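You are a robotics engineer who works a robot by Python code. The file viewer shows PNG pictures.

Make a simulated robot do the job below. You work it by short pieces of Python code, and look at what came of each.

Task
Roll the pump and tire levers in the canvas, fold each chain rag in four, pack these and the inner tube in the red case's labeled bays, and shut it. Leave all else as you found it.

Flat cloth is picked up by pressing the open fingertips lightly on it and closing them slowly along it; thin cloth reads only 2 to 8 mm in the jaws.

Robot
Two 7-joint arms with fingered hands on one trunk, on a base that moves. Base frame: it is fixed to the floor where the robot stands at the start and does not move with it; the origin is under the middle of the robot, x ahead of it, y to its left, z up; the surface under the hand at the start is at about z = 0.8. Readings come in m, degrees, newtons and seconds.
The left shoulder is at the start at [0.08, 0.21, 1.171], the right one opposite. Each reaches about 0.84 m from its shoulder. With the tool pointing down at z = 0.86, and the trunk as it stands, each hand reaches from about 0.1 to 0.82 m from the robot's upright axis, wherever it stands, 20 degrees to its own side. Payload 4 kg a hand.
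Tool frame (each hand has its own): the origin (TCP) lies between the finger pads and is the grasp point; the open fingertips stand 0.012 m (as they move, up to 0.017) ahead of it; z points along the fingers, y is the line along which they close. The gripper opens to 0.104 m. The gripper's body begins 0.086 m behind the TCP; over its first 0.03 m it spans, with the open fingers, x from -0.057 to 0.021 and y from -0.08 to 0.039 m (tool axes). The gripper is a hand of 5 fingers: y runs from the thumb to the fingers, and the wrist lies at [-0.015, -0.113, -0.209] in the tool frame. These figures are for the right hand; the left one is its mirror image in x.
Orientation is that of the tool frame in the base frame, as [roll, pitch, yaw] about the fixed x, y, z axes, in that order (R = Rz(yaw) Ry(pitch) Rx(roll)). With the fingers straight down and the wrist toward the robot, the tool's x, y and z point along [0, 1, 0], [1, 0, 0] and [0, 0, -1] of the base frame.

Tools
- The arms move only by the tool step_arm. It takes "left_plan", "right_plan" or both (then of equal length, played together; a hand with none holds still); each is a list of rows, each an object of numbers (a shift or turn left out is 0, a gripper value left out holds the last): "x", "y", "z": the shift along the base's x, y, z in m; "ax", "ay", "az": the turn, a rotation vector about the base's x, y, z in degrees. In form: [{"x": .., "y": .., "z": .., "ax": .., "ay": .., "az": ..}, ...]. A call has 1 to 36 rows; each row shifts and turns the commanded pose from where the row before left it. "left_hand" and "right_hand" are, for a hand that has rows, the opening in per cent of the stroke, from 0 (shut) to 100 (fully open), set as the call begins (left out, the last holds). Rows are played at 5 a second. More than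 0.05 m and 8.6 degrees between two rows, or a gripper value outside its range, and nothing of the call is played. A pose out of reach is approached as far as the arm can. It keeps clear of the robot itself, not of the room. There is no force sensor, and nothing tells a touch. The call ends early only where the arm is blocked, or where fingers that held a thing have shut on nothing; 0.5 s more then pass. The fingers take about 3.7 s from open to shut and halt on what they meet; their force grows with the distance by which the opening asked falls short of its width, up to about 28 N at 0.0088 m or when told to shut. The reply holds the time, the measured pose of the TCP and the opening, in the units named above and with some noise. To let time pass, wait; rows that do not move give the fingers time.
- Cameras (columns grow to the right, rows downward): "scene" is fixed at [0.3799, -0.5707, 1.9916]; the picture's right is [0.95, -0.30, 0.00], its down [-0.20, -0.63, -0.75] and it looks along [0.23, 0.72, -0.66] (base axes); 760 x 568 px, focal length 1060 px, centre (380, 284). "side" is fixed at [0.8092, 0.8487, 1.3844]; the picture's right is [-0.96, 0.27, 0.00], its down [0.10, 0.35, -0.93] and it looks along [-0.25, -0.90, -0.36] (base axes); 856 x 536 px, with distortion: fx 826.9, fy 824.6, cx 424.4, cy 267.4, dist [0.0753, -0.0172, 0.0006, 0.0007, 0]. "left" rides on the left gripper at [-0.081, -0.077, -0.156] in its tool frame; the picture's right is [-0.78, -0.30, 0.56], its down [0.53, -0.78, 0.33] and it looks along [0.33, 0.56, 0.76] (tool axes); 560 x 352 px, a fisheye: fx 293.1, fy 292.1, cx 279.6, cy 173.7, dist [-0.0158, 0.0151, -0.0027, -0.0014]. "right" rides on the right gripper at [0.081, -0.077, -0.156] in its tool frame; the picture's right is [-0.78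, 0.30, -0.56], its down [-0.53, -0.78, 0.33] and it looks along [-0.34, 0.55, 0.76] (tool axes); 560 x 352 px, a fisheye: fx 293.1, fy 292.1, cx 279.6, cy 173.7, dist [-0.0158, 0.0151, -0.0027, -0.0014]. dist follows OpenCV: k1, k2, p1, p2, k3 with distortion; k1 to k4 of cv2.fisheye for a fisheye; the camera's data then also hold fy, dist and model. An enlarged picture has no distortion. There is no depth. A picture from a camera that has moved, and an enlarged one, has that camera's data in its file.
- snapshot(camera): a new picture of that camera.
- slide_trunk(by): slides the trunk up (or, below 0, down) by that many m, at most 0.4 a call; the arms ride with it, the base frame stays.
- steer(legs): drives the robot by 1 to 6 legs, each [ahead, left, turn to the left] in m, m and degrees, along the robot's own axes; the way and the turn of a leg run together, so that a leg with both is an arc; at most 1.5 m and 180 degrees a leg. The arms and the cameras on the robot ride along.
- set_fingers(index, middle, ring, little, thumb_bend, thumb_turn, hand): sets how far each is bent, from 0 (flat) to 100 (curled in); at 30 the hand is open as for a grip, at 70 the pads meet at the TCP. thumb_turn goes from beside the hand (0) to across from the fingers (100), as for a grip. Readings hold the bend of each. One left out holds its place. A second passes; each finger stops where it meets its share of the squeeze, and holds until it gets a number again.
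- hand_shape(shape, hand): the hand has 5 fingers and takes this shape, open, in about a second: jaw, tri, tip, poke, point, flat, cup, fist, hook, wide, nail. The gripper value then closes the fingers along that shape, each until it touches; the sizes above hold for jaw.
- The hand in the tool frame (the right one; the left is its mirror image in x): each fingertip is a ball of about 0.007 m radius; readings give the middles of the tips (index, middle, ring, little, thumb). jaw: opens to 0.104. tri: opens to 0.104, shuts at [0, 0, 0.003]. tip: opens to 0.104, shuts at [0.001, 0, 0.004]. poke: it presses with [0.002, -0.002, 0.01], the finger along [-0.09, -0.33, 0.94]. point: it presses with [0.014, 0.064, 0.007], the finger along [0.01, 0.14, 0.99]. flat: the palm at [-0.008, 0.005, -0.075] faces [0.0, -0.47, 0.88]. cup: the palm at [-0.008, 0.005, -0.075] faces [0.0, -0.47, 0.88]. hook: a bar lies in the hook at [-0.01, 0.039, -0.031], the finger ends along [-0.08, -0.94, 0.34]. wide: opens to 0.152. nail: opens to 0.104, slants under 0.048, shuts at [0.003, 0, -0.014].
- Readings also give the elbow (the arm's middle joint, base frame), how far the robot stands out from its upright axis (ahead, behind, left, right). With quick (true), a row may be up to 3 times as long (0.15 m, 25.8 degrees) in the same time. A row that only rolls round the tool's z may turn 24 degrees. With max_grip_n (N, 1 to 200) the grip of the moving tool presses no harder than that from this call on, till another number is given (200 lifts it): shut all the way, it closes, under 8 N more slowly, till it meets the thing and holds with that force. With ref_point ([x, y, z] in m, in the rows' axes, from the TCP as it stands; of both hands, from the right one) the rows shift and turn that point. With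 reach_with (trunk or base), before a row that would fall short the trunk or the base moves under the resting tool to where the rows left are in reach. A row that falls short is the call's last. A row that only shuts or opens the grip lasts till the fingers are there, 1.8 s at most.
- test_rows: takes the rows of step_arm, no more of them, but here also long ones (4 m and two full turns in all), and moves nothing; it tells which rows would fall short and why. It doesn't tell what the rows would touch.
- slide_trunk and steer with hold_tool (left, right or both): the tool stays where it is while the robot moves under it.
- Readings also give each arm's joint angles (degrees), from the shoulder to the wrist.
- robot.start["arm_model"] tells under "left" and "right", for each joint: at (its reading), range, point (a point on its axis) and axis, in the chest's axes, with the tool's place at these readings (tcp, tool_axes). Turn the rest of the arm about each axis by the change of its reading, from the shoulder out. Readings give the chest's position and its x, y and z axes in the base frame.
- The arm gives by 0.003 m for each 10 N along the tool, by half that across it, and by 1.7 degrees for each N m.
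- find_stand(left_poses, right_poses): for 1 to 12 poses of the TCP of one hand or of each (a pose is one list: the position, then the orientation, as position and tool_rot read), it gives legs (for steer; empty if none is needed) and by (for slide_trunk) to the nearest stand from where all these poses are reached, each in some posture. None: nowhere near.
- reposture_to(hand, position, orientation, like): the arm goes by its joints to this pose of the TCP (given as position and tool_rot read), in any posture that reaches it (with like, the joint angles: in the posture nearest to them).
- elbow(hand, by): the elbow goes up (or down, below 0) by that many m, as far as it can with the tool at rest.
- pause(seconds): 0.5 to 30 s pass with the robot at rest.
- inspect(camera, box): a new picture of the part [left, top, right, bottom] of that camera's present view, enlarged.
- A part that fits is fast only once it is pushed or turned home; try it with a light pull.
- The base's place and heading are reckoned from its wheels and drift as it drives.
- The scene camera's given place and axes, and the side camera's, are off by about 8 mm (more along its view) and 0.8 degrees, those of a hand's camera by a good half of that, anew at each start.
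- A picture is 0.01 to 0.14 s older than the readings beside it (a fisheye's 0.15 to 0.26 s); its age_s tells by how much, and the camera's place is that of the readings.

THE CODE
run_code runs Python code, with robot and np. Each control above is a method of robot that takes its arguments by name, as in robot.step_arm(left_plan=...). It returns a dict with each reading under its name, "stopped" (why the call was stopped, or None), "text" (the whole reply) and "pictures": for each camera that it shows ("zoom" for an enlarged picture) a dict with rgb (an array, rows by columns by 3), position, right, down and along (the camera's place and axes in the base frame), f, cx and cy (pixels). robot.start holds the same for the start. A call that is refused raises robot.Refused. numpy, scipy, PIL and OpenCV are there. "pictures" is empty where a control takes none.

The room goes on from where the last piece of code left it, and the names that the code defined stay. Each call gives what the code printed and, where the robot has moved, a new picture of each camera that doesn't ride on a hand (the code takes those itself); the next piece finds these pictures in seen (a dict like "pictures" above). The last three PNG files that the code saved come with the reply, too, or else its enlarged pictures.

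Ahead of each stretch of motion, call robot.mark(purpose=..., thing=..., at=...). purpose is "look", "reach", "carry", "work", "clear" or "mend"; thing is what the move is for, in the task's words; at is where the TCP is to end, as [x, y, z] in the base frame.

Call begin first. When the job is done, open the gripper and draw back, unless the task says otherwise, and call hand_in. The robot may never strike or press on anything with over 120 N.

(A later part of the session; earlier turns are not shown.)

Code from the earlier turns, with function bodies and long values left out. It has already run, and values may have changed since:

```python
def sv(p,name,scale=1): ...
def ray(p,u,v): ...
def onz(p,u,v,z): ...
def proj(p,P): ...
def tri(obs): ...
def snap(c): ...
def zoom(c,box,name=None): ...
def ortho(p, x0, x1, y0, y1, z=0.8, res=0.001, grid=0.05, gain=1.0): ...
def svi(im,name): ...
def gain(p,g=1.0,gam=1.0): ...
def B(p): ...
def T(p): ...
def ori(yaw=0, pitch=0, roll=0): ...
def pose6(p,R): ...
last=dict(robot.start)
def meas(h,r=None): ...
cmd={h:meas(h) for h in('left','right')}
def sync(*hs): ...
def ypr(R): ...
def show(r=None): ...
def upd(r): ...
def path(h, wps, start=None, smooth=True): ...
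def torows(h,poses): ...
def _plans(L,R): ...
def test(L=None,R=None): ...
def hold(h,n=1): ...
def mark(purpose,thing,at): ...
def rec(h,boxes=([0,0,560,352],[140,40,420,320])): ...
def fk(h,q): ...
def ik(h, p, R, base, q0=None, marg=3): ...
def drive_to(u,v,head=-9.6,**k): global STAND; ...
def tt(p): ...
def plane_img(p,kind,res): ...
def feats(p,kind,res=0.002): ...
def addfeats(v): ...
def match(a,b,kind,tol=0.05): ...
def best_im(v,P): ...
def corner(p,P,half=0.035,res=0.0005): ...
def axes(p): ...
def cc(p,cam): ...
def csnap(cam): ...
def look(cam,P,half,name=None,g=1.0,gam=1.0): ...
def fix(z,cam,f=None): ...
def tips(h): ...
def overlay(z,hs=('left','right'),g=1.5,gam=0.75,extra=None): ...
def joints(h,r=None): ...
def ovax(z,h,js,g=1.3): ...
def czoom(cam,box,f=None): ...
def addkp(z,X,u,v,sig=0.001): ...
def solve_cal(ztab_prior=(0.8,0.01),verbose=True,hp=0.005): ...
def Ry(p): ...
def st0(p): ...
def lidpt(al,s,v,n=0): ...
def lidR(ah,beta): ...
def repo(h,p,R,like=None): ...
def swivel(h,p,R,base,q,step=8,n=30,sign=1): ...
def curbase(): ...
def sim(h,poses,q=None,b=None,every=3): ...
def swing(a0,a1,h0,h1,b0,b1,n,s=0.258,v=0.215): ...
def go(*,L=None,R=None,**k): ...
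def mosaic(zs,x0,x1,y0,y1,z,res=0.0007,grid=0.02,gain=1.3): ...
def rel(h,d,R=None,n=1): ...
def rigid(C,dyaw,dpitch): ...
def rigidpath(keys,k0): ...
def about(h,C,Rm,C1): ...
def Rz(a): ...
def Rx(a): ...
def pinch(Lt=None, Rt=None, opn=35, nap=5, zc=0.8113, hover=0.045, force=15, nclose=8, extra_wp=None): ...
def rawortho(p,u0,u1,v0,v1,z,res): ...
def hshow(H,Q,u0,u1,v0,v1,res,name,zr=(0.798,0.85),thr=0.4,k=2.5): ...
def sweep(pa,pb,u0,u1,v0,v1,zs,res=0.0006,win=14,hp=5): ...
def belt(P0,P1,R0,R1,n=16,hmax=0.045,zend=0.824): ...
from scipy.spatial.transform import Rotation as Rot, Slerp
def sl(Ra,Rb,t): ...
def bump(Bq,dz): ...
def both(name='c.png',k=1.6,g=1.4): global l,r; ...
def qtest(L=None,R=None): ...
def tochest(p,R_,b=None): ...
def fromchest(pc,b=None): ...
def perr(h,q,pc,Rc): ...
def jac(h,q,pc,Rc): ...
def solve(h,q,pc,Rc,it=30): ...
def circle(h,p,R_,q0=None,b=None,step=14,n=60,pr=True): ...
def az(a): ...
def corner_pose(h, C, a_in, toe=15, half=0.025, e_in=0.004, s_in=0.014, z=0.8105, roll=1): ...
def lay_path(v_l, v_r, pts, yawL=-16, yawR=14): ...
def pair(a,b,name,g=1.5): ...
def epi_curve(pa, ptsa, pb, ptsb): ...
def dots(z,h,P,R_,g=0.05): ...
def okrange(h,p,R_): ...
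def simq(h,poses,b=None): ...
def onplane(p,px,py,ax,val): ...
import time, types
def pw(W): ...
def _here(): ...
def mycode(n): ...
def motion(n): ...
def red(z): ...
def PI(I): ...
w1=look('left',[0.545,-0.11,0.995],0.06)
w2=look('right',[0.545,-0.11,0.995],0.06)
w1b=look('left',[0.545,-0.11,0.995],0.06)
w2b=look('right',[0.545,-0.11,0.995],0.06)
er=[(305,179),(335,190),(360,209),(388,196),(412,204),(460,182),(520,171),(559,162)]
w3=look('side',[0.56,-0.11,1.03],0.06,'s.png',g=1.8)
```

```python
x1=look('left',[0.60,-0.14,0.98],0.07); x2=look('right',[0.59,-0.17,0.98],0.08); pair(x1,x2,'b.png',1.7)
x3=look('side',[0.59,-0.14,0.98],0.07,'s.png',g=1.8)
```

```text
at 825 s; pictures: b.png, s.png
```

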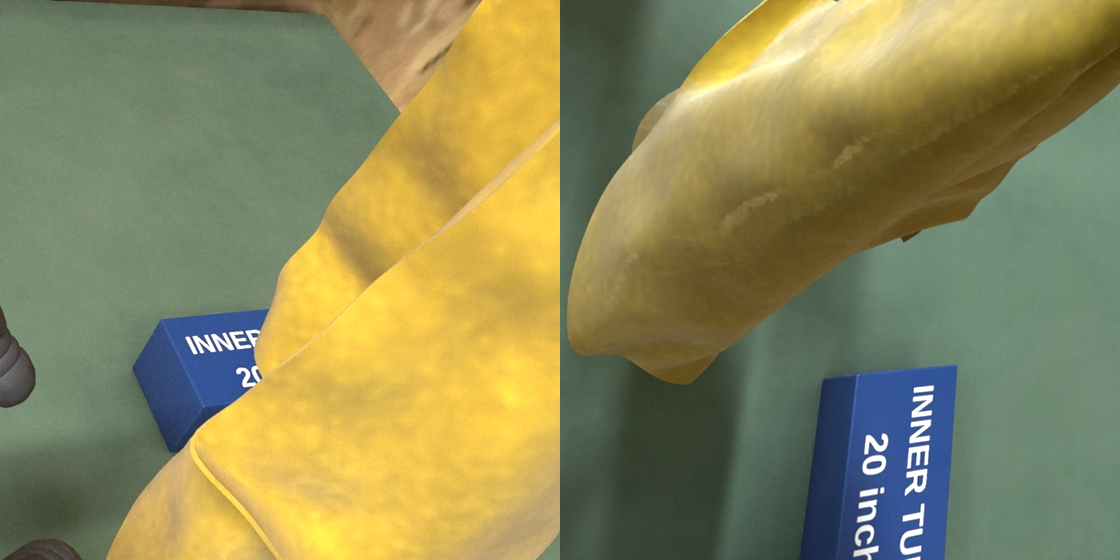

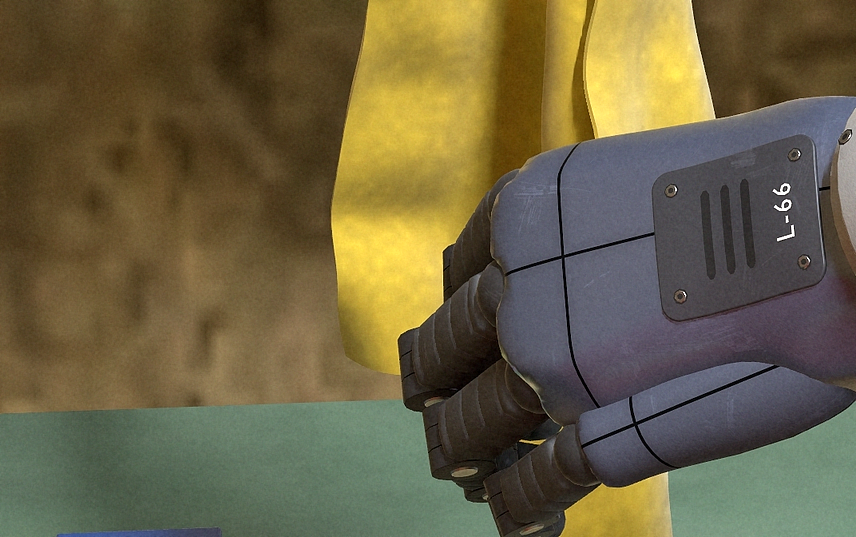

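```python
print('C4',tri([(x2,903-560,241),(x3,345,353)]), proj(x1,tri([(x2,903-560,241),(x3,345,353)])[0]))
print('kink',tri([(x2,968-560,217),(x3,332,205)]), proj(x1,tri([(x2,968-560,217),(x3,332,205)])[0]))
print('edge',epi_curve(x1,[(258,370),(256,345),(280,272),(325,215),(400,112),(445,60)],x3,[(398,373),(360,365),(345,353),(338,280),(332,205),(345,120),(368,10)]))
print('edge r',epi_curve(x2,[(343,241),(360,230),(408,217),(445,175),(480,142)],x3,[(398,373),(360,365),(345,353),(338,280),(332,205),(345,120),(368,10)]))
```

```text
C4 (array([ 0.6108, -0.1699,  0.9455]), array([0., 0.])) [[267.5099 322.6736]]
kink (array([ 0.6141, -0.1677,  0.989 ]), array([0.0006, 0.0006])) [[323.7085 222.2765]]
edge [(array([ 0.5966, -0.1608,  0.942 ]), 0.0008), (array([ 0.6036, -0.1624,  0.9439]), 0.0001), (array([ 0.6126, -0.1625,  0.9692]), 0.0001), (array([ 0.6129, -0.1646,  0.9938]), 0.0002), (array([ 0.6054, -0.1557,  1.0378]), 0.0001), (array([ 0.6048, -0.1578,  1.0493]), 0.0039)]
edge r [(array([ 0.6108, -0.1699,  0.9455]), 0.0), (array([ 0.6116, -0.1677,  0.9578]), 0.0001), (array([ 0.6128, -0.1684,  0.9927]), 0.0), (array([ 0.6069, -0.1605,  1.0283]), 0.0001), (array([ 0.6056, -0.1533,  1.0478]), 0.0021)]
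at 825 s; pictures: none, as the robot has not moved
```

```python
K4=np.array([0.601,-0.1625,0.958])
for yw,rl in ((-75,-45),(-65,-45),(-85,-40),(-70,-35)):
    Rk=ori(yw,0,rl); ap=az(yw-90)
    Lp=path('left',[([0.63,-0.055,0.985],ori(yw*0.5,0,-48),6),(K4-0.06*az(180)+[0,0.005,0.012],Rk,8),(K4,Rk,4)])
    print(yw,rl); qtest(L=Lp); sim('left',Lp,every=14)
```

```text
-75 -45
left hand would fall short: row 12, 13, 14 (row 12: joint 4 at its end (1 is at the shoulder); short by 0.003 m and 1.0 degrees; another posture of the arm reaches the last pose; with reach_with the robot looks for a place from which the rows are in reach)
   13 [ 0.661 -0.158  0.97 ] [ 4374. -1731.  -811.  4702.  -696.  2131. -4118.] elb [0.35 0.51 1.07] wr [0.61 0.64 0.97]
   17 [ 0.601 -0.162  0.958] [ 4010. -1487.    77.  4389. -1061.  1858. -3505.] elb [0.07 0.09 0.97] wr [-0.15  0.26  0.86]
-65 -45
left hand would fall short: row 14 (row 14: joint 4 at its end (1 is at the shoulder); short by 0.005 m and 3.0 degrees; another posture of the arm reaches the last pose; with reach_with the robot looks for a place from which the rows are in reach)
   13 [ 0.661 -0.158  0.97 ] [-42.  89. -72. -35. 132. -92. -46.] elb [0.44 0.09 1.16] wr [0.73 0.02 1.11]
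   17 [ 0.601 -0.162  0.958] [-12.  78. -77.  34. 126. -66. -18.] elb [0.49 0.23 1.11] wr [0.69 0.01 1.1 ]
-85 -40
left hand would fall short: row 12, 13, 14 (row 12: joint 4 at its end (1 is at the shoulder); short by 0.016 m and 6.0 degrees; no clear posture reaches the last pose from here; it does with the base 0.1 m ahead and 0.0 to the left; it does with the tool turned by [-2.0, -30.0, 0.0] degrees about the base axes; with reach_with the robot looks for a place from which the rows are in reach)
   13 [ 0.661 -0.158  0.97 ] [  164.    26.  1016.   245.  -883.  -708. -1995.] elb [0.08 0.29 0.9 ] wr [0.16 0.   0.94]
   17 [ 0.601 -0.162  0.958] [ -604.   319.  1531.  2241.  -952.  -114. -3279.] elb [0.31 0.11 0.95] wr [ 0.05 -0.04  0.93]
-70 -35
left hand would fall short: row 14 (row 14: joint 4 at its end (1 is at the shoulder); short by 0.004 m and 2.0 degrees; another posture of the arm reaches the last pose; with reach_with the robot looks for a place from which the rows are in reach)
   13 [ 0.661 -0.158  0.97 ] [-130. -204.   26.  405.  345.  101.  298.] elb [0.11 0.17 1.44] wr [0.25 0.19 1.7 ]
   17 [ 0.601 -0.162  0.958] [ 2251.  -875.  2334.  3848.  2305.  3225. -1245.] elb [0.21 0.13 1.44] wr [ 0.24 -0.09  1.23]
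at 825 s; pictures: scene, side
```

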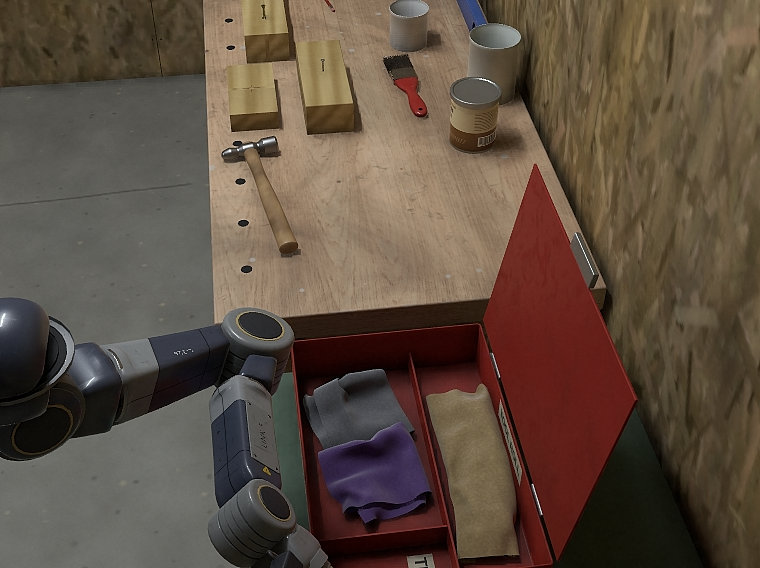

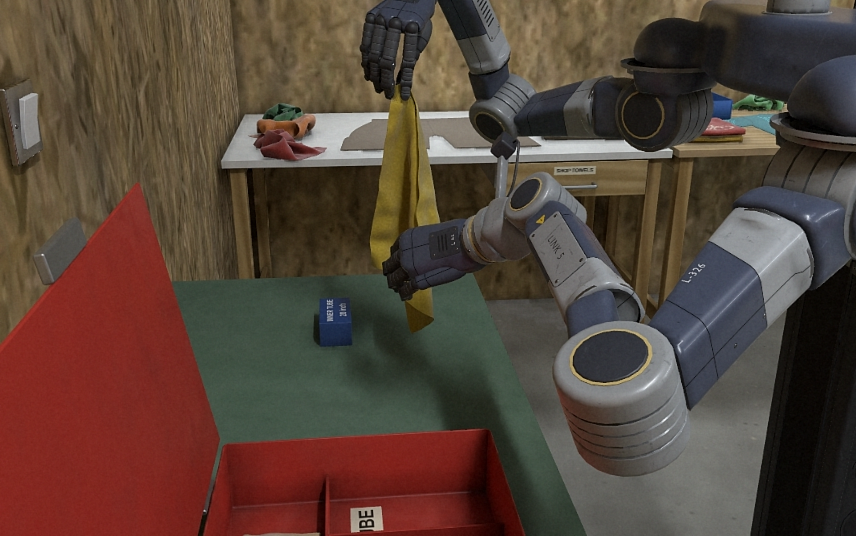

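```python
K4=np.array([0.598,-0.162,0.959])
Rk=ori(-62,0,-44)
Lp=path('left',[([0.60,-0.06,0.98],ori(-30,0,-47),5),([0.627,-0.115,0.967],Rk,5),([0.626,-0.157,0.964],Rk,3)])
full=Lp+path('left',[(K4,Rk,3)],start=Lp[-1])
qtest(L=full); sim('left',full,every=4)
```

```text
every row is in reach
   3 [ 0.592 -0.055  0.982] [  26.   89. -102.   95.   86.  -21.   63.] elb [0.47 0.42 1.17] wr [0.55 0.14 1.11]
   7 [ 0.621 -0.089  0.971] [ 11.  78. -84.  61. 122. -51.   0.] elb [0.49 0.35 1.11] wr [0.66 0.1  1.11]
   11 [ 0.627 -0.142  0.965] [ -9.  79. -79.  33. 128. -66. -18.] elb [0.5  0.25 1.11] wr [0.71 0.03 1.1 ]
   15 [ 0.598 -0.162  0.959] [ -8.  78. -80.  41. 126. -61. -13.] elb [0.5  0.25 1.11] wr [0.68 0.01 1.1 ]
at 825 s; pictures: scene, side
```

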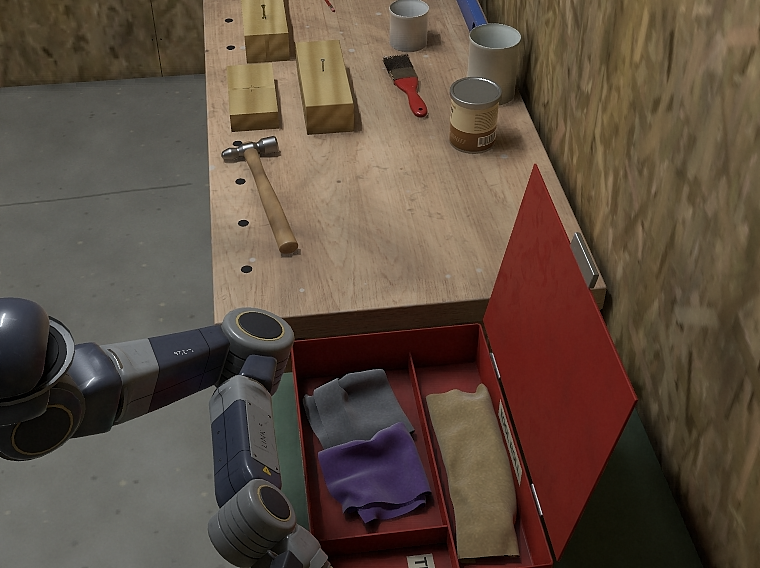

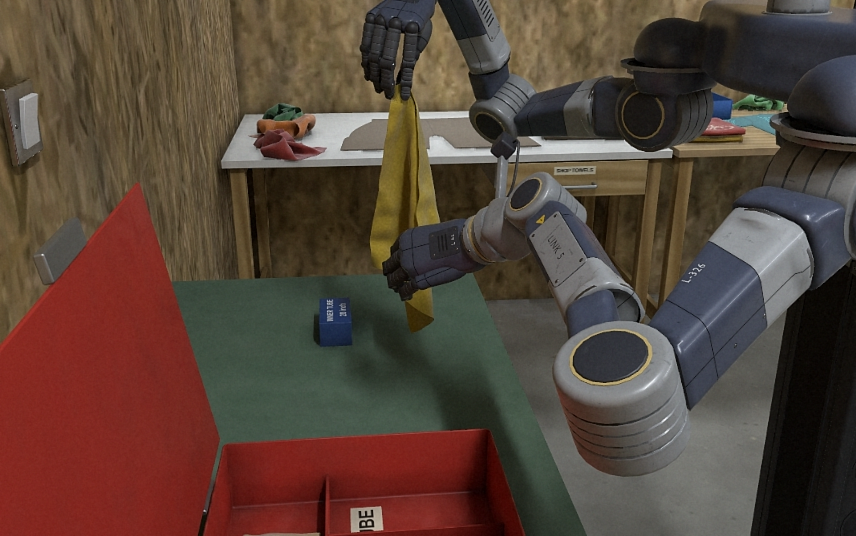

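```python
Lp=path('left',[([0.60,-0.055,0.98],ori(-30,0,-47),6),([0.628,-0.11,0.967],Rk,7),([0.627,-0.157,0.964],Rk,4)])
mark('mend','yellow chain rag, take the free corner with the left hand',K4)
go(L=Lp,lh=30)
time.sleep(0.5)
x1=look('left',[0.608,-0.165,0.96],0.05); x3=look('side',[0.608,-0.165,0.96],0.06,'s.png',g=1.8); x2=look('right',[0.608,-0.165,0.96],0.05); pair(x1,x2,'b.png',1.7)
print(proj(x1,np.array([0.6108,-0.1699,0.9455])))
```

```text
t 829.3 stopped None base [0.1346, 0.0461, -10.2] chest z 1.1722
  left [ 0.6267 -0.1572  0.9642] [-62.   -0.1 -43.9] err [-0.3 -0.2  0.2] gap 0.0319 jaw q [-11.8, 78.6, -73.4, 30.9, 122.1, -67.0, -16.8] elb [0.5  0.23 1.11]
  right [ 0.571  -0.1508  1.205 ] [67.7 11.9 -7.7] err [ 1.  -0.8  0. ] gap 0.0 jaw q [52.2, 85.9, -32.3, 90.3, 105.3, -101.2, -26.2] elb [ 0.37 -0.39  1.13]
[[241.8183 273.4507]]
at 830 s; pictures: scene, side, s.png, b.png
```

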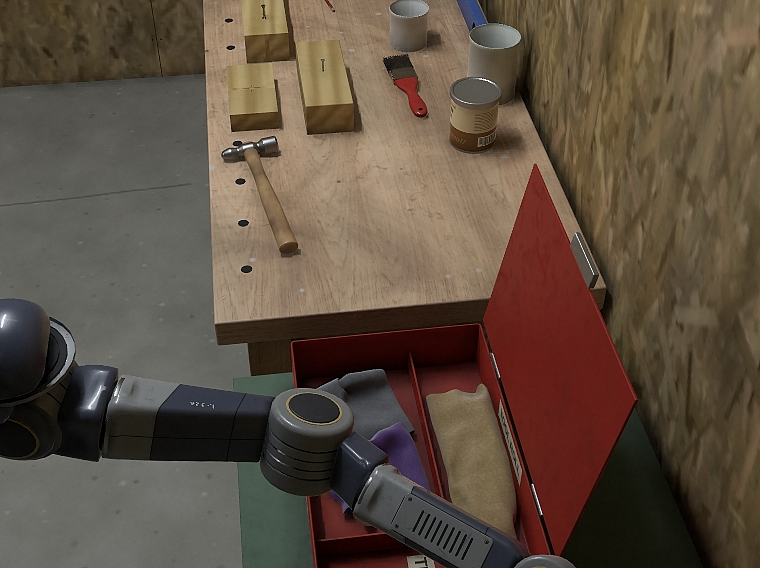

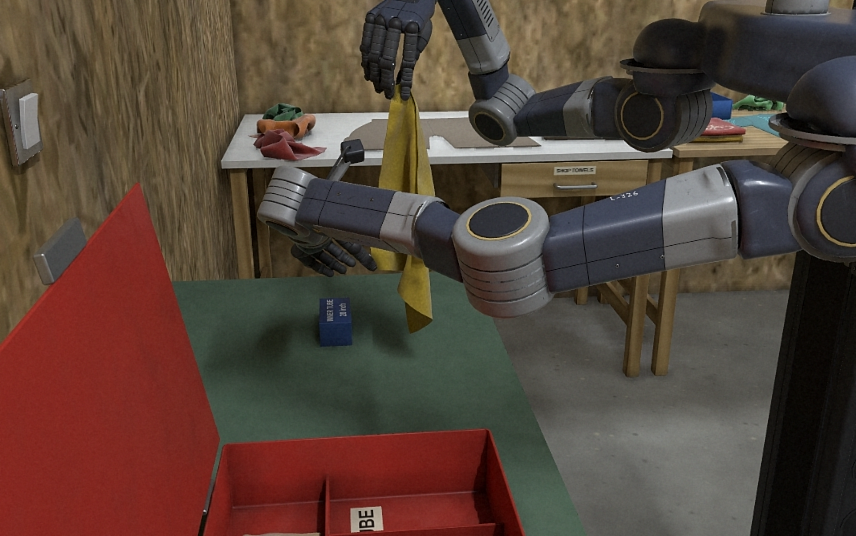

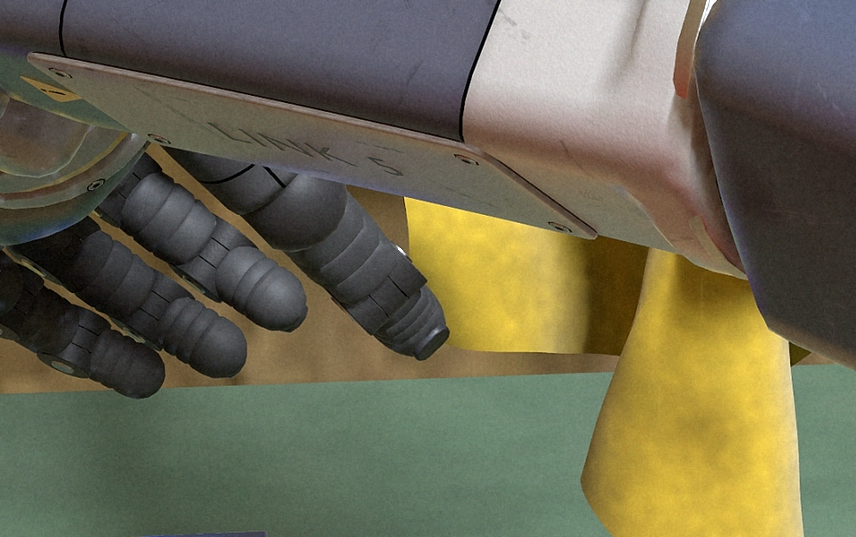

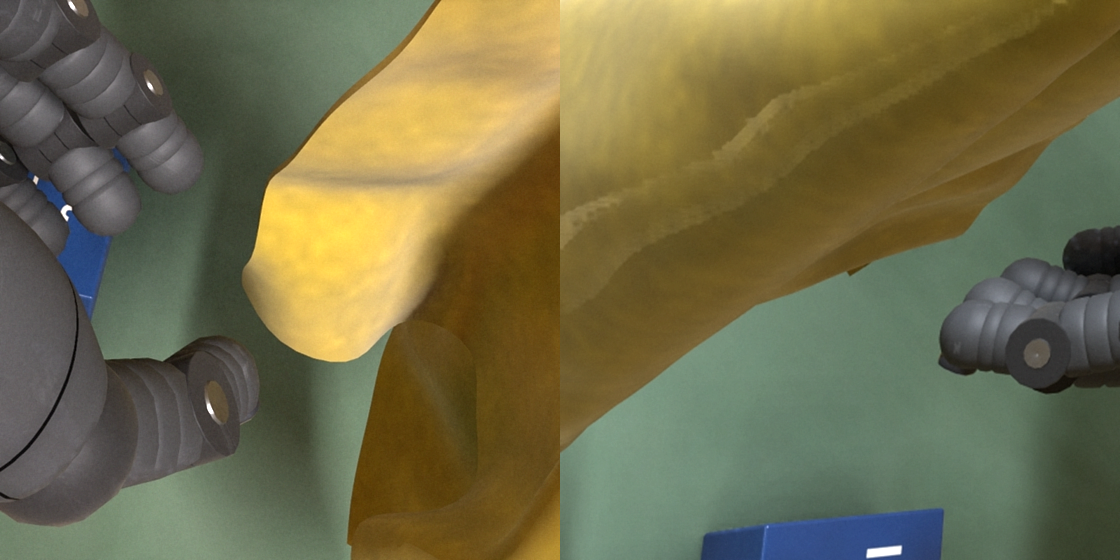

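```python
print(onz(x1,345,360,0.943),onz(x1,290,345,0.943))
K4=np.array([0.598,-0.162,0.9595])
go(L=path('left',[([0.612,-0.1605,0.961],Rk,2),(K4,Rk,2)],smooth=False))
a=look('left',K4,0.045)
go(L=hold('left',6),lh=0,max_grip_n=15)
b=look('left',K4,0.045); pair(a,b,'b.png',1.5)
x3=look('side',K4,0.06,'s.png',g=1.8); print(last['left_fingertips'])
```

```text
[ 0.5868 -0.1572  0.943 ] [ 0.5984 -0.1576  0.943 ]
t 831.5 stopped None base [0.1346, 0.0461, -10.2] chest z 1.1716
  left [ 0.5971 -0.1628  0.9602] [-62.   -0.1 -43.9] err [-0.9 -0.8  0.7] gap 0.0319 jaw q [-7.7, 77.5, -77.7, 42.5, 122.3, -61.2, -11.1] elb [0.5  0.25 1.1 ]
  right [ 0.5709 -0.1512  1.205 ] [67.7 11.9 -7.7] err [ 0.9 -1.2  0. ] gap 0.0 jaw q [52.2, 86.0, -32.2, 90.2, 105.3, -101.3, -26.2] elb [ 0.37 -0.39  1.13]
t 834.6 stopped None base [0.1346, 0.0461, -10.2] chest z 1.1716
  left [ 0.5978 -0.1624  0.9604] [-62.   -0.1 -43.9] err [-0.2 -0.4  0.9] gap 0.0 jaw q [-7.7, 77.5, -77.7, 42.3, 122.3, -61.3, -11.2] elb [0.5  0.25 1.1 ]
  right [ 0.571  -0.1513  1.2049] [67.7 11.9 -7.7] err [ 1.  -1.3 -0.1] gap 0.0 jaw q [52.2, 86.0, -32.2, 90.2, 105.3, -101.3, -26.2] elb [ 0.37 -0.39  1.13]
[[-0.0093, 0.0025, 0.0044], [0.0108, -0.0006, 0.004], [0.0284, -0.0002, 0.0007], [0.0428, 0.0018, -0.0125], [-0.0012, -0.0082, 0.0034]]
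at 835 s; pictures: scene, side, b.png, s.png
```

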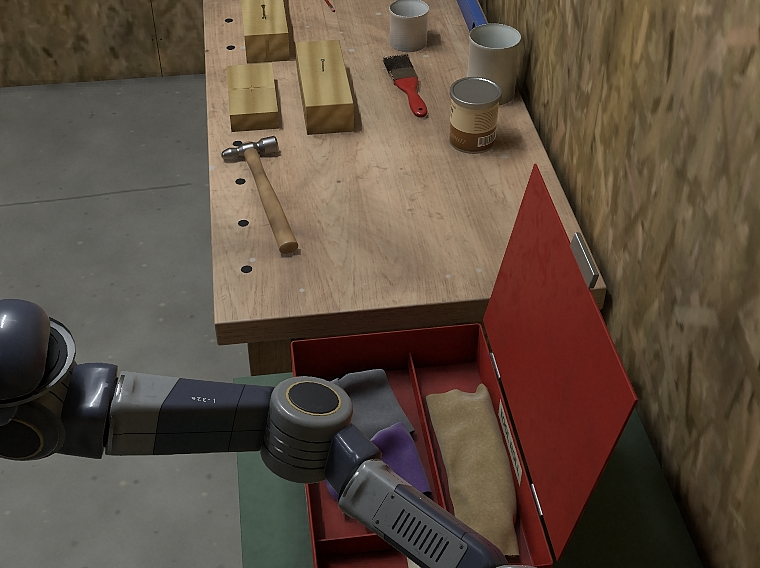

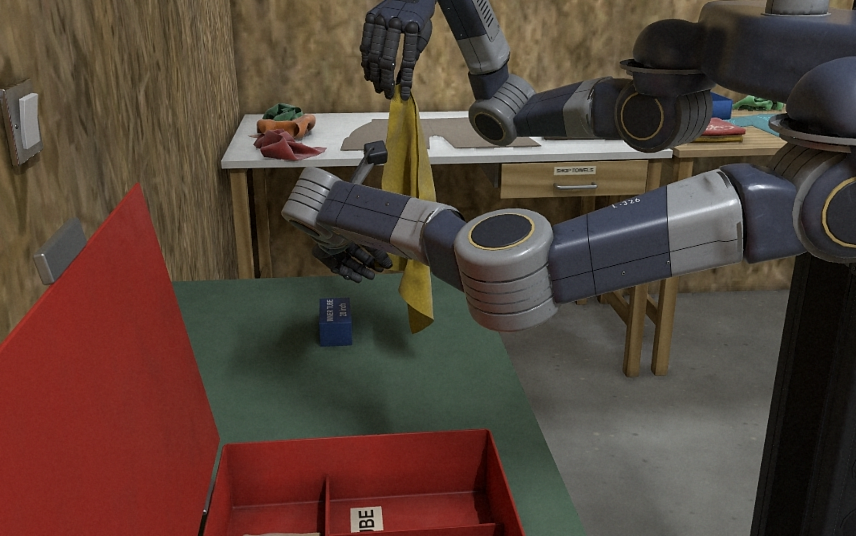

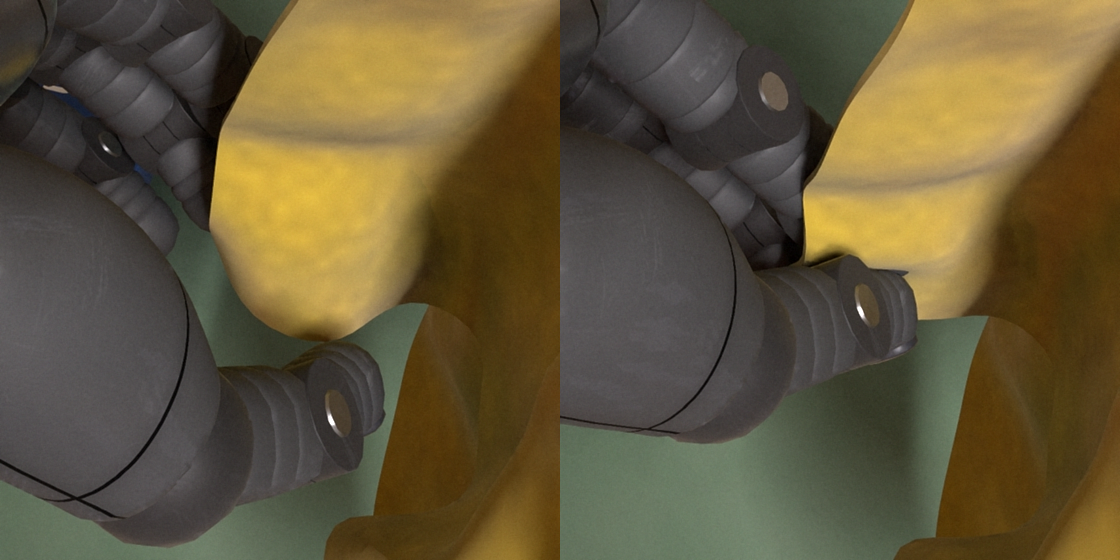

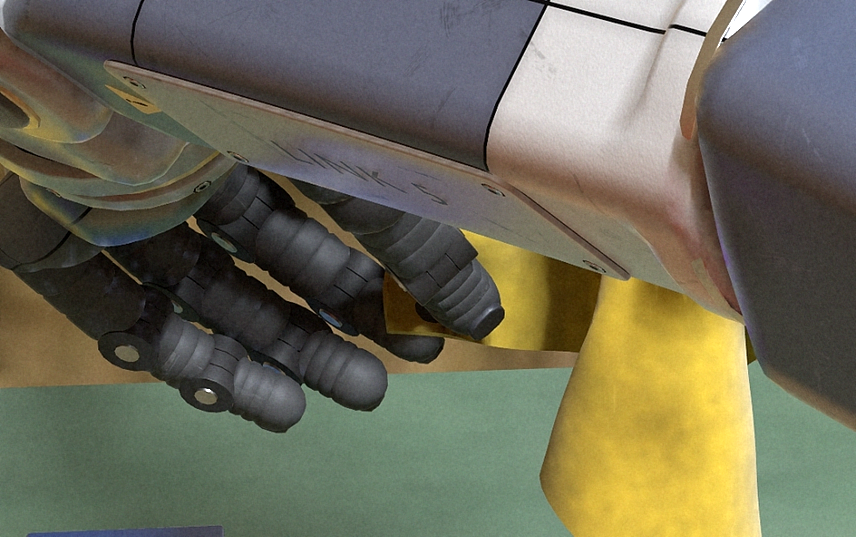

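```python
L0=cmd['left'][0].copy(); R0=cmd['right'][0].copy()
Rp=path('right',[([0.59,-0.145,1.198],ori(64,10,-6),7),([0.645,-0.137,1.165],ori(55,7,-4),7),([0.695,-0.132,1.10],ori(44,4,-2),8)])
off=path('left',[([0.045,0.105,-0.212],ori(-55,2,-33),7),([0.025,0.203,-0.122],ori(-46,3,-16),7),([0.0,0.238,0.0],ori(-36,4,2),8)],start=(L0-R0,cmd['left'][1]))
Lp=[(a_[0]+o[0],o[1]) for a_,o in zip(Rp,off)]
print(np.round([np.linalg.norm(o[0]) for o in off],3))
qtest(L=Lp,R=Rp); sim('right',Rp,every=7); sim('left',Lp,every=7)
mark('work','yellow chain rag, spread it open',Lp[-1][0])
go(L=Lp,R=Rp)
time.sleep(2.0)
sz=look('side',[0.69,-0.01,0.97],0.2,'s.png',g=1.6)
zl=look('left',[0.69,-0.02,0.97],0.17); zr=look('right',[0.69,0.0,0.97],0.17); pair(zl,zr,'b.png',1.6)
```

```text
[0.246 0.245 0.243 0.242 0.241 0.241 0.241 0.241 0.24  0.24  0.24  0.239 0.239 0.238 0.237 0.236 0.236 0.236 0.237 0.237 0.238 0.238]
every row is in reach
   6 [ 0.59  -0.145  1.198] [  50.   87.  -36.   88.  102. -100.  -24.] elb [ 0.38 -0.39  1.14] wr [ 0.52 -0.28  1.38]
   13 [ 0.645 -0.137  1.165] [ 46.  87. -43.  83.  92. -94. -20.] elb [ 0.4  -0.37  1.14] wr [ 0.56 -0.25  1.36]
   20 [ 0.689 -0.132  1.11 ] [ 43.  83. -50.  81.  83. -87. -14.] elb [ 0.4  -0.36  1.12] wr [ 0.6  -0.23  1.31]
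   21 [ 0.695 -0.132  1.1  ] [ 42.  82. -51.  80.  81. -86. -13.] elb [ 0.41 -0.36  1.12] wr [ 0.6  -0.23  1.3 ]
   6 [ 0.635 -0.04   0.986] [ 16.  82. -83.  66. 115. -57.  -3.] elb [0.49 0.37 1.13] wr [0.66 0.13 1.15]
   13 [0.67  0.066 1.043] [ 31.  95. -84.  79. 106. -56.   6.] elb [0.45 0.44 1.2 ] wr [0.63 0.2  1.23]
   20 [0.693 0.105 1.093] [ 33. 109. -86.  84.  97. -57.  19.] elb [0.43 0.44 1.27] wr [0.6  0.19 1.29]
   21 [0.695 0.106 1.1  ] [ 33. 111. -86.  84.  95. -57.  21.] elb [0.43 0.44 1.28] wr [0.59 0.19 1.3 ]
t 840.4 stopped None base [0.1346, 0.0461, -10.2] chest z 1.1724
  left [0.6947 0.1059 1.1012] [-36.2   3.8   2.2] err [-0.3 -0.1  1.2] gap 0.0 jaw q [22.9, 84.3, -54.3, 84.8, 63.9, -86.3, 16.0] elb [0.48 0.4  1.13]
  right [ 0.6962 -0.1314  1.0995] [44.3  4.1 -1.9] err [ 1.2  0.6 -0.5] gap 0.0 jaw q [42.8, 82.4, -51.3, 80.6, 81.9, -85.6, -13.6] elb [ 0.41 -0.36  1.12]
at 843 s; pictures: scene, side, s.png, b.png
```

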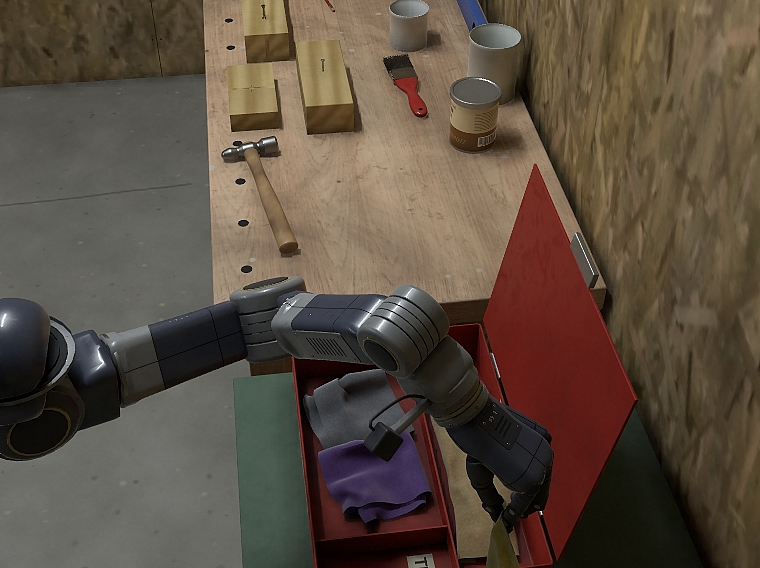

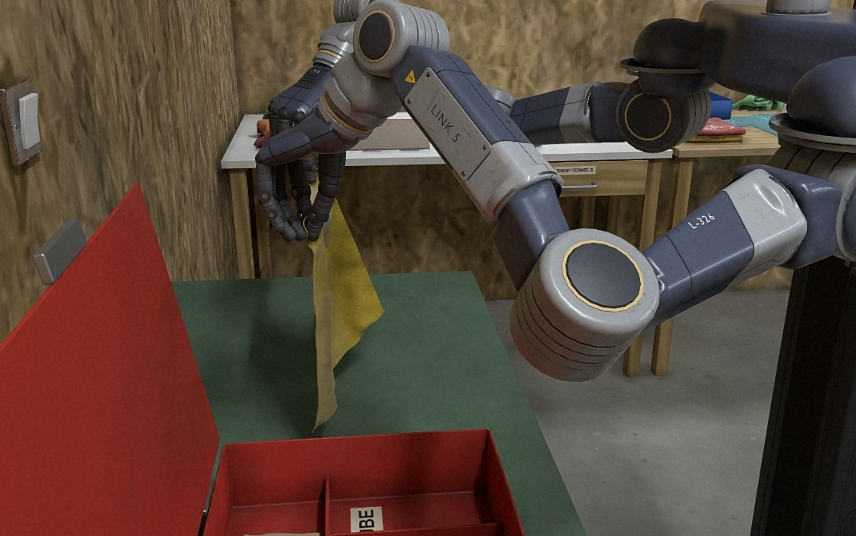

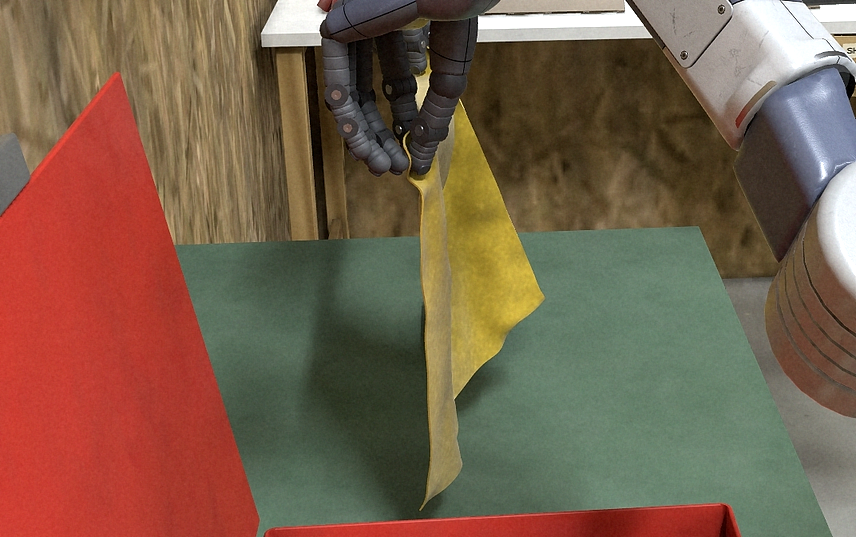

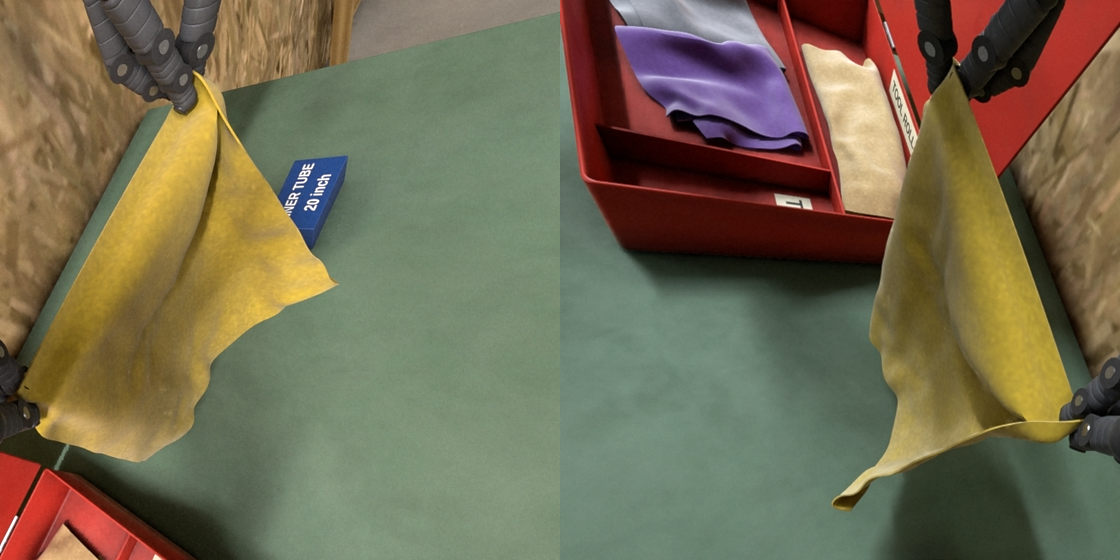

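```python
print('C2',tri([(zl,338,284),(zr,836-560,503),(sz,544,297)]))
print('C1',[onplane(sz,421,510,1,v_) for v_ in (0.10,0.12)])
print('bottom',epi_curve(zl,[(285,308),(250,330),(212,362),(208,385),(194,425),(140,461)],sz,[(544,297),(510,330),(500,352),(456,400),(458,440),(462,470),(440,495),(421,510)]))
print('bottom',epi_curve(zr,[(318,466),(333,400),(322,360),(310,338),(320,280)],sz,[(544,297),(510,330),(500,352),(456,400),(458,440),(462,470),(440,495),(421,510)]))
z1=look('left',cmd['left'][0],0.04); z2=look('right',cmd['right'][0],0.04); pair(z1,z2,'b.png',1.6)
```

```text
C2 (array([ 0.5995, -0.1118,  0.8972]), array([0.0009, 0.0015, 0.0006]))
C1 [array([0.6986, 0.1   , 0.8361]), array([0.6978, 0.12  , 0.8487])]
bottom [(array([ 0.6325, -0.0962,  0.8657]), 0.0001), (array([ 0.6734, -0.102 ,  0.774 ]), 0.0001), (array([ 0.6742, -0.0219,  0.8553]), 0.0016), (array([ 0.6908, -0.0136,  0.7744]), 0.0), (array([0.6698, 0.0497, 0.838 ]), 0.0002), (array([0.6734, 0.1108, 0.9267]), 0.0022)]
bottom [(array([ 0.6433, -0.0879,  0.8534]), 0.0001), (array([ 0.6727, -0.0259,  0.8525]), 0.0001), (array([0.6663, 0.0096, 0.8785]), 0.0), (array([0.6704, 0.051 , 0.8434]), 0.0001), (array([0.6964, 0.1205, 0.85  ]), 0.0002)]
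at 843 s; pictures: b.png
```

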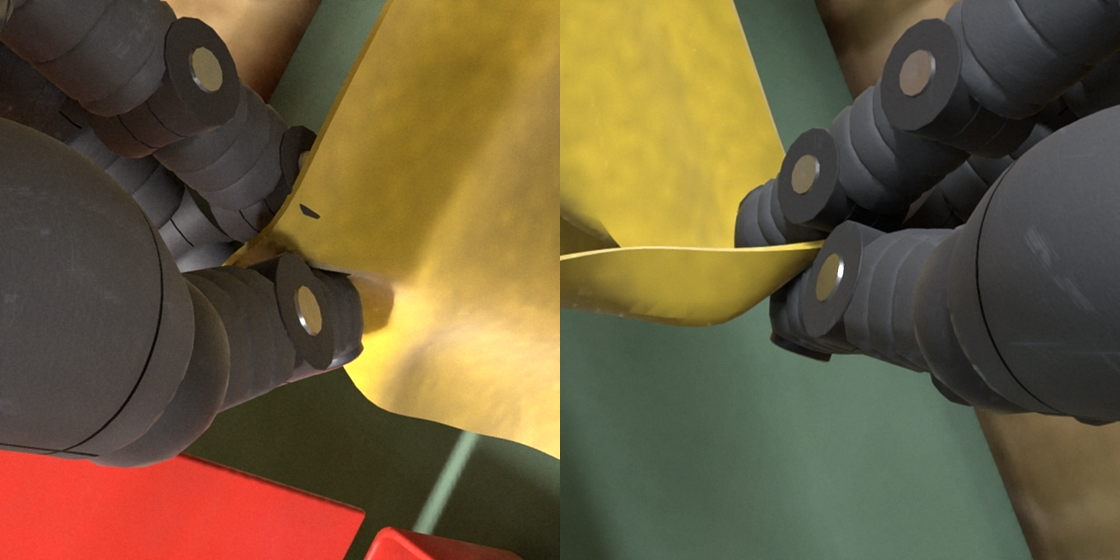

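```python
W=[(0.76,1.085,6,5),(0.755,1.052,6,2),(0.72,1.026,5,2),(0.62,0.975,3,6),(0.545,0.927,0,5),(0.535,0.917,-1,2)]
Lp=path('left',[([u,0.106,z],ori(-36,p,2),n) for u,z,p,n in W],smooth=False)
Rp=path('right',[([u,-0.132,z],ori(44+10*min(1,(0.76-u)/0.1),p,-2),n) for u,z,p,n in W],smooth=False)
qtest(L=Lp,R=Rp); sim('right',Rp,every=7); sim('left',Lp,every=7)
mark('work','yellow chain rag, lay the lower half',Lp[-1][0])
go(L=Lp,R=Rp)
sz=look('side',[0.63,-0.03,0.85],0.13,'s.png',g=1.6)
zl=look('left',[0.62,-0.04,0.83],0.15); zr=look('right',[0.62,0.02,0.83],0.15); pair(zl,zr,'b.png',1.6)
```

```text
every row is in reach
   6 [ 0.755 -0.132  1.052] [ 37.  79. -54.  68.  79. -77. -23.] elb [ 0.42 -0.34  1.1 ] wr [ 0.66 -0.23  1.25]
   13 [ 0.637 -0.132  0.984] [ 53.  64. -60.  95.  78. -82. -24.] elb [ 0.34 -0.37  1.03] wr [ 0.56 -0.24  1.19]
   20 [ 0.54  -0.132  0.922] [ 70.  51. -72. 114.  70. -85. -23.] elb [ 0.26 -0.37  0.98] wr [ 0.48 -0.23  1.13]
   21 [ 0.535 -0.132  0.917] [ 71.  50. -73. 115.  69. -85. -23.] elb [ 0.25 -0.37  0.97] wr [ 0.47 -0.23  1.13]
   6 [0.755 0.106 1.052] [ 21.  79. -57.  74.  60. -75.   7.] elb [0.47 0.39 1.11] wr [0.65 0.19 1.25]
   13 [0.637 0.106 0.984] [ 31.  66. -66. 103.  51. -81.  22.] elb [0.43 0.43 1.04] wr [0.54 0.19 1.19]
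   20 [0.54  0.106 0.922] [ 38.  55. -79. 120.  40. -85.  32.] elb [0.39 0.44 1.  ] wr [0.45 0.18 1.13]
   21 [0.535 0.106 0.917] [ 38.  54. -80. 120.  40. -85.  32.] elb [0.38 0.44 1.  ] wr [0.45 0.18 1.13]
t 847.4 stopped None base [0.1346, 0.0461, -10.2] chest z 1.1724
  left [0.5339 0.1055 0.9185] [-36.1  -1.3   2. ] err [-1.1 -0.5  1.5] gap 0.0 jaw q [38.0, 56.3, -80.4, 120.2, 40.8, -85.4, 33.7] elb [0.39 0.44 1.  ]
  right [ 0.5356 -0.1319  0.9178] [53.6 -0.9 -1.8] err [0.6 0.1 0.8] gap 0.0 jaw q [70.4, 50.0, -72.2, 115.2, 69.5, -85.1, -22.7] elb [ 0.26 -0.36  0.98]
at 847 s; pictures: scene, side, s.png, b.png
```

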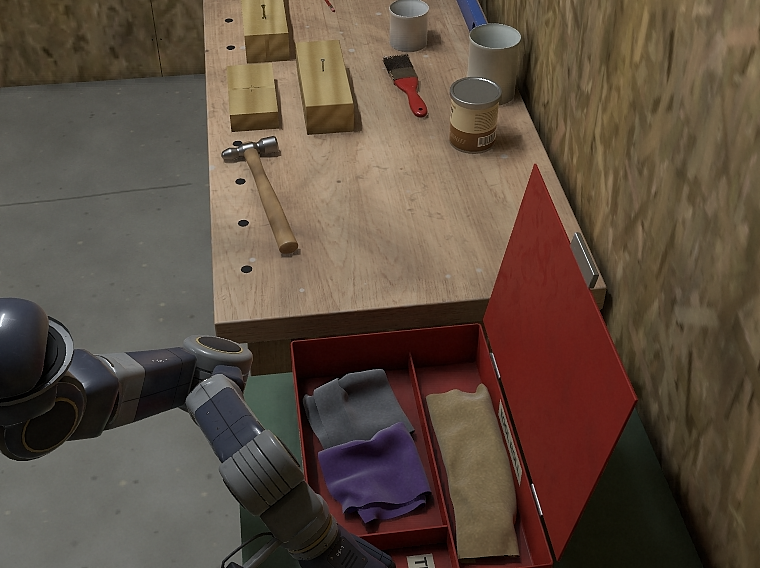

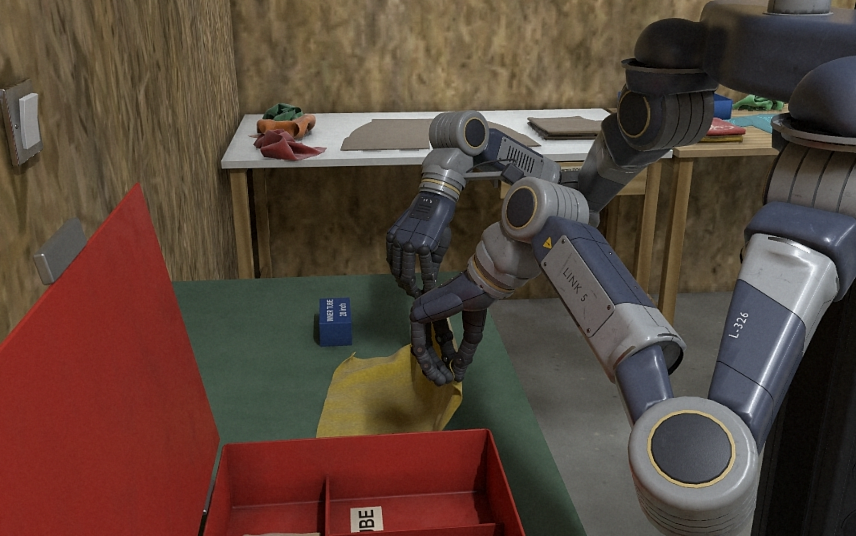

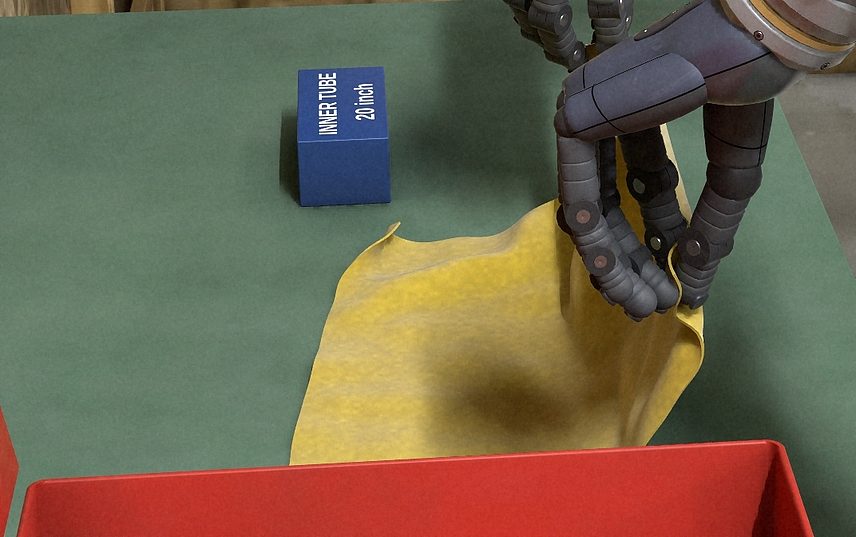

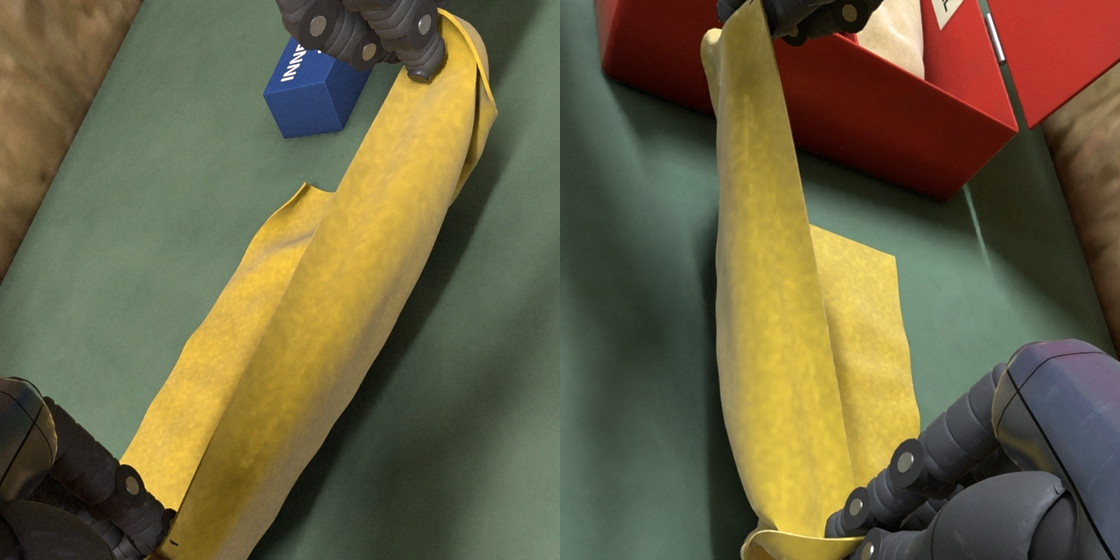

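```python
print('C1',onz(zr,895-560,256,0.803),'side edge',onz(zr,812-560,224,0.803))
print('far edge r',[onz(zr,x-560,y,0.803).round(3) for x,y in [(903,320),(910,365),(920,425)]])
print('far edge l',[onz(zl,x,y,0.803).round(3) for x,y in [(122,458),(185,345),(225,285),(250,245)]])
print('far edge s',[onz(sz,x,y,0.803).round(3) for x,y in [(290,462),(315,355),(335,295)]])
print('C2 tip',tri([(sz,400,222),(zl,307,183)]))
print('right side edge',[onz(sz,x,y,0.803).round(3) for x,y in [(420,241),(480,237),(520,222)]])
```

```text
C1 [0.7026 0.0993 0.803 ] side edge [0.6296 0.1084 0.803 ]
far edge r [array([0.694, 0.043, 0.803]), array([0.69 , 0.006, 0.803]), array([ 0.686, -0.04 ,  0.803])]
far edge l [array([0.695, 0.067, 0.803]), array([ 0.687, -0.03 ,  0.803]), array([ 0.677, -0.081,  0.803]), array([ 0.672, -0.115,  0.803])]
far edge s [array([0.696, 0.057, 0.803]), array([ 0.685, -0.036,  0.803]), array([ 0.675, -0.095,  0.803])]
C2 tip (array([ 0.6402, -0.1563,  0.8118]), array([0.0006, 0.0006]))
right side edge [array([ 0.63 , -0.149,  0.803]), array([ 0.598, -0.15 ,  0.803]), array([ 0.575, -0.166,  0.803])]
at 847 s; pictures: none, as the robot has not moved
```

```python
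def tiltv(a): return Rot.from_euler('y',a,degrees=True).as_matrix()
arc=[(-0.020,0.908,6,2),(0.012,0.888,12,3),(0.052,0.866,15,3),(0.092,0.844,15,3),(0.119,0.823,14,4)]
Lp=path('left',[([0.575+du,0.106-0.014*(du+0.02)/0.139,z],tiltv(t)@ori(-38,0,2),n) for du,z,t,n in arc])
Rp=path('right',[([0.538+du+0.02*(1-(du+0.02)/0.139),-0.132-0.011*(du+0.02)/0.139,z],tiltv(t)@ori(48,0,-2),n) for du,z,t,n in arc])
print([round(float(np.linalg.norm(a_[0]-b_[0])),3) for a_,b_ in zip(Lp,Rp)], Lp[-1][1][:,2])
qtest(L=Lp,R=Rp); sim('right',Rp,every=15); sim('left',Lp,every=15)
mark('work','yellow chain rag, first fold',Lp[-1][0])
go(L=Lp,R=Rp)
sz=look('side',[0.63,-0.06,0.82],0.11,'s.png',g=1.6)
zl=look('left',[0.63,0.0,0.81],0.14); zr=look('right',[0.61,-0.05,0.81],0.14); pair(zl,zr,'b.png',1.6)
l=csnap('left'); r=csnap('right')
svi(np.hstack([ortho(l,0.48,0.76,-0.2,0.16,z=0.806,res=0.0006,gain=1.5),ortho(r,0.48,0.76,-0.2,0.16,z=0.806,res=0.0006,gain=1.5)]),'o.png')
```

```text
[0.238, 0.239, 0.239, 0.239, 0.238, 0.238, 0.238, 0.238, 0.238, 0.238, 0.238, 0.238, 0.238, 0.238, 0.238] [-0.2209  0.0275 -0.9749]
every row is in reach
   14 [ 0.657 -0.143  0.823] [ 45.  56. -69.  71.  72. -76. -30.] elb [ 0.36 -0.33  1.  ] wr [ 0.64 -0.23  1.04]
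   14 [0.694 0.092 0.823] [ 19.  61. -71.  65.  61. -66.   4.] elb [0.44 0.37 1.02] wr [0.66 0.17 1.05]
t 850.8 stopped None base [0.1346, 0.0461, -10.2] chest z 1.1725
  left [0.6934 0.0915 0.8239] [-37.7 -11.5  -6.5] err [-0.6 -0.5  0.9] gap 0.0 jaw q [19.1, 60.4, -70.3, 66.0, 59.8, -67.8, 4.2] elb [0.45 0.38 1.02]
  right [ 0.6586 -0.1432  0.8234] [47.4 -9.4  8.4] err [ 1.6 -0.2  0.4] gap 0.0 jaw q [45.3, 55.9, -68.3, 71.9, 71.6, -76.8, -29.9] elb [ 0.36 -0.33  1.  ]
at 851 s; pictures: scene, side, s.png, b.png, o.png
```

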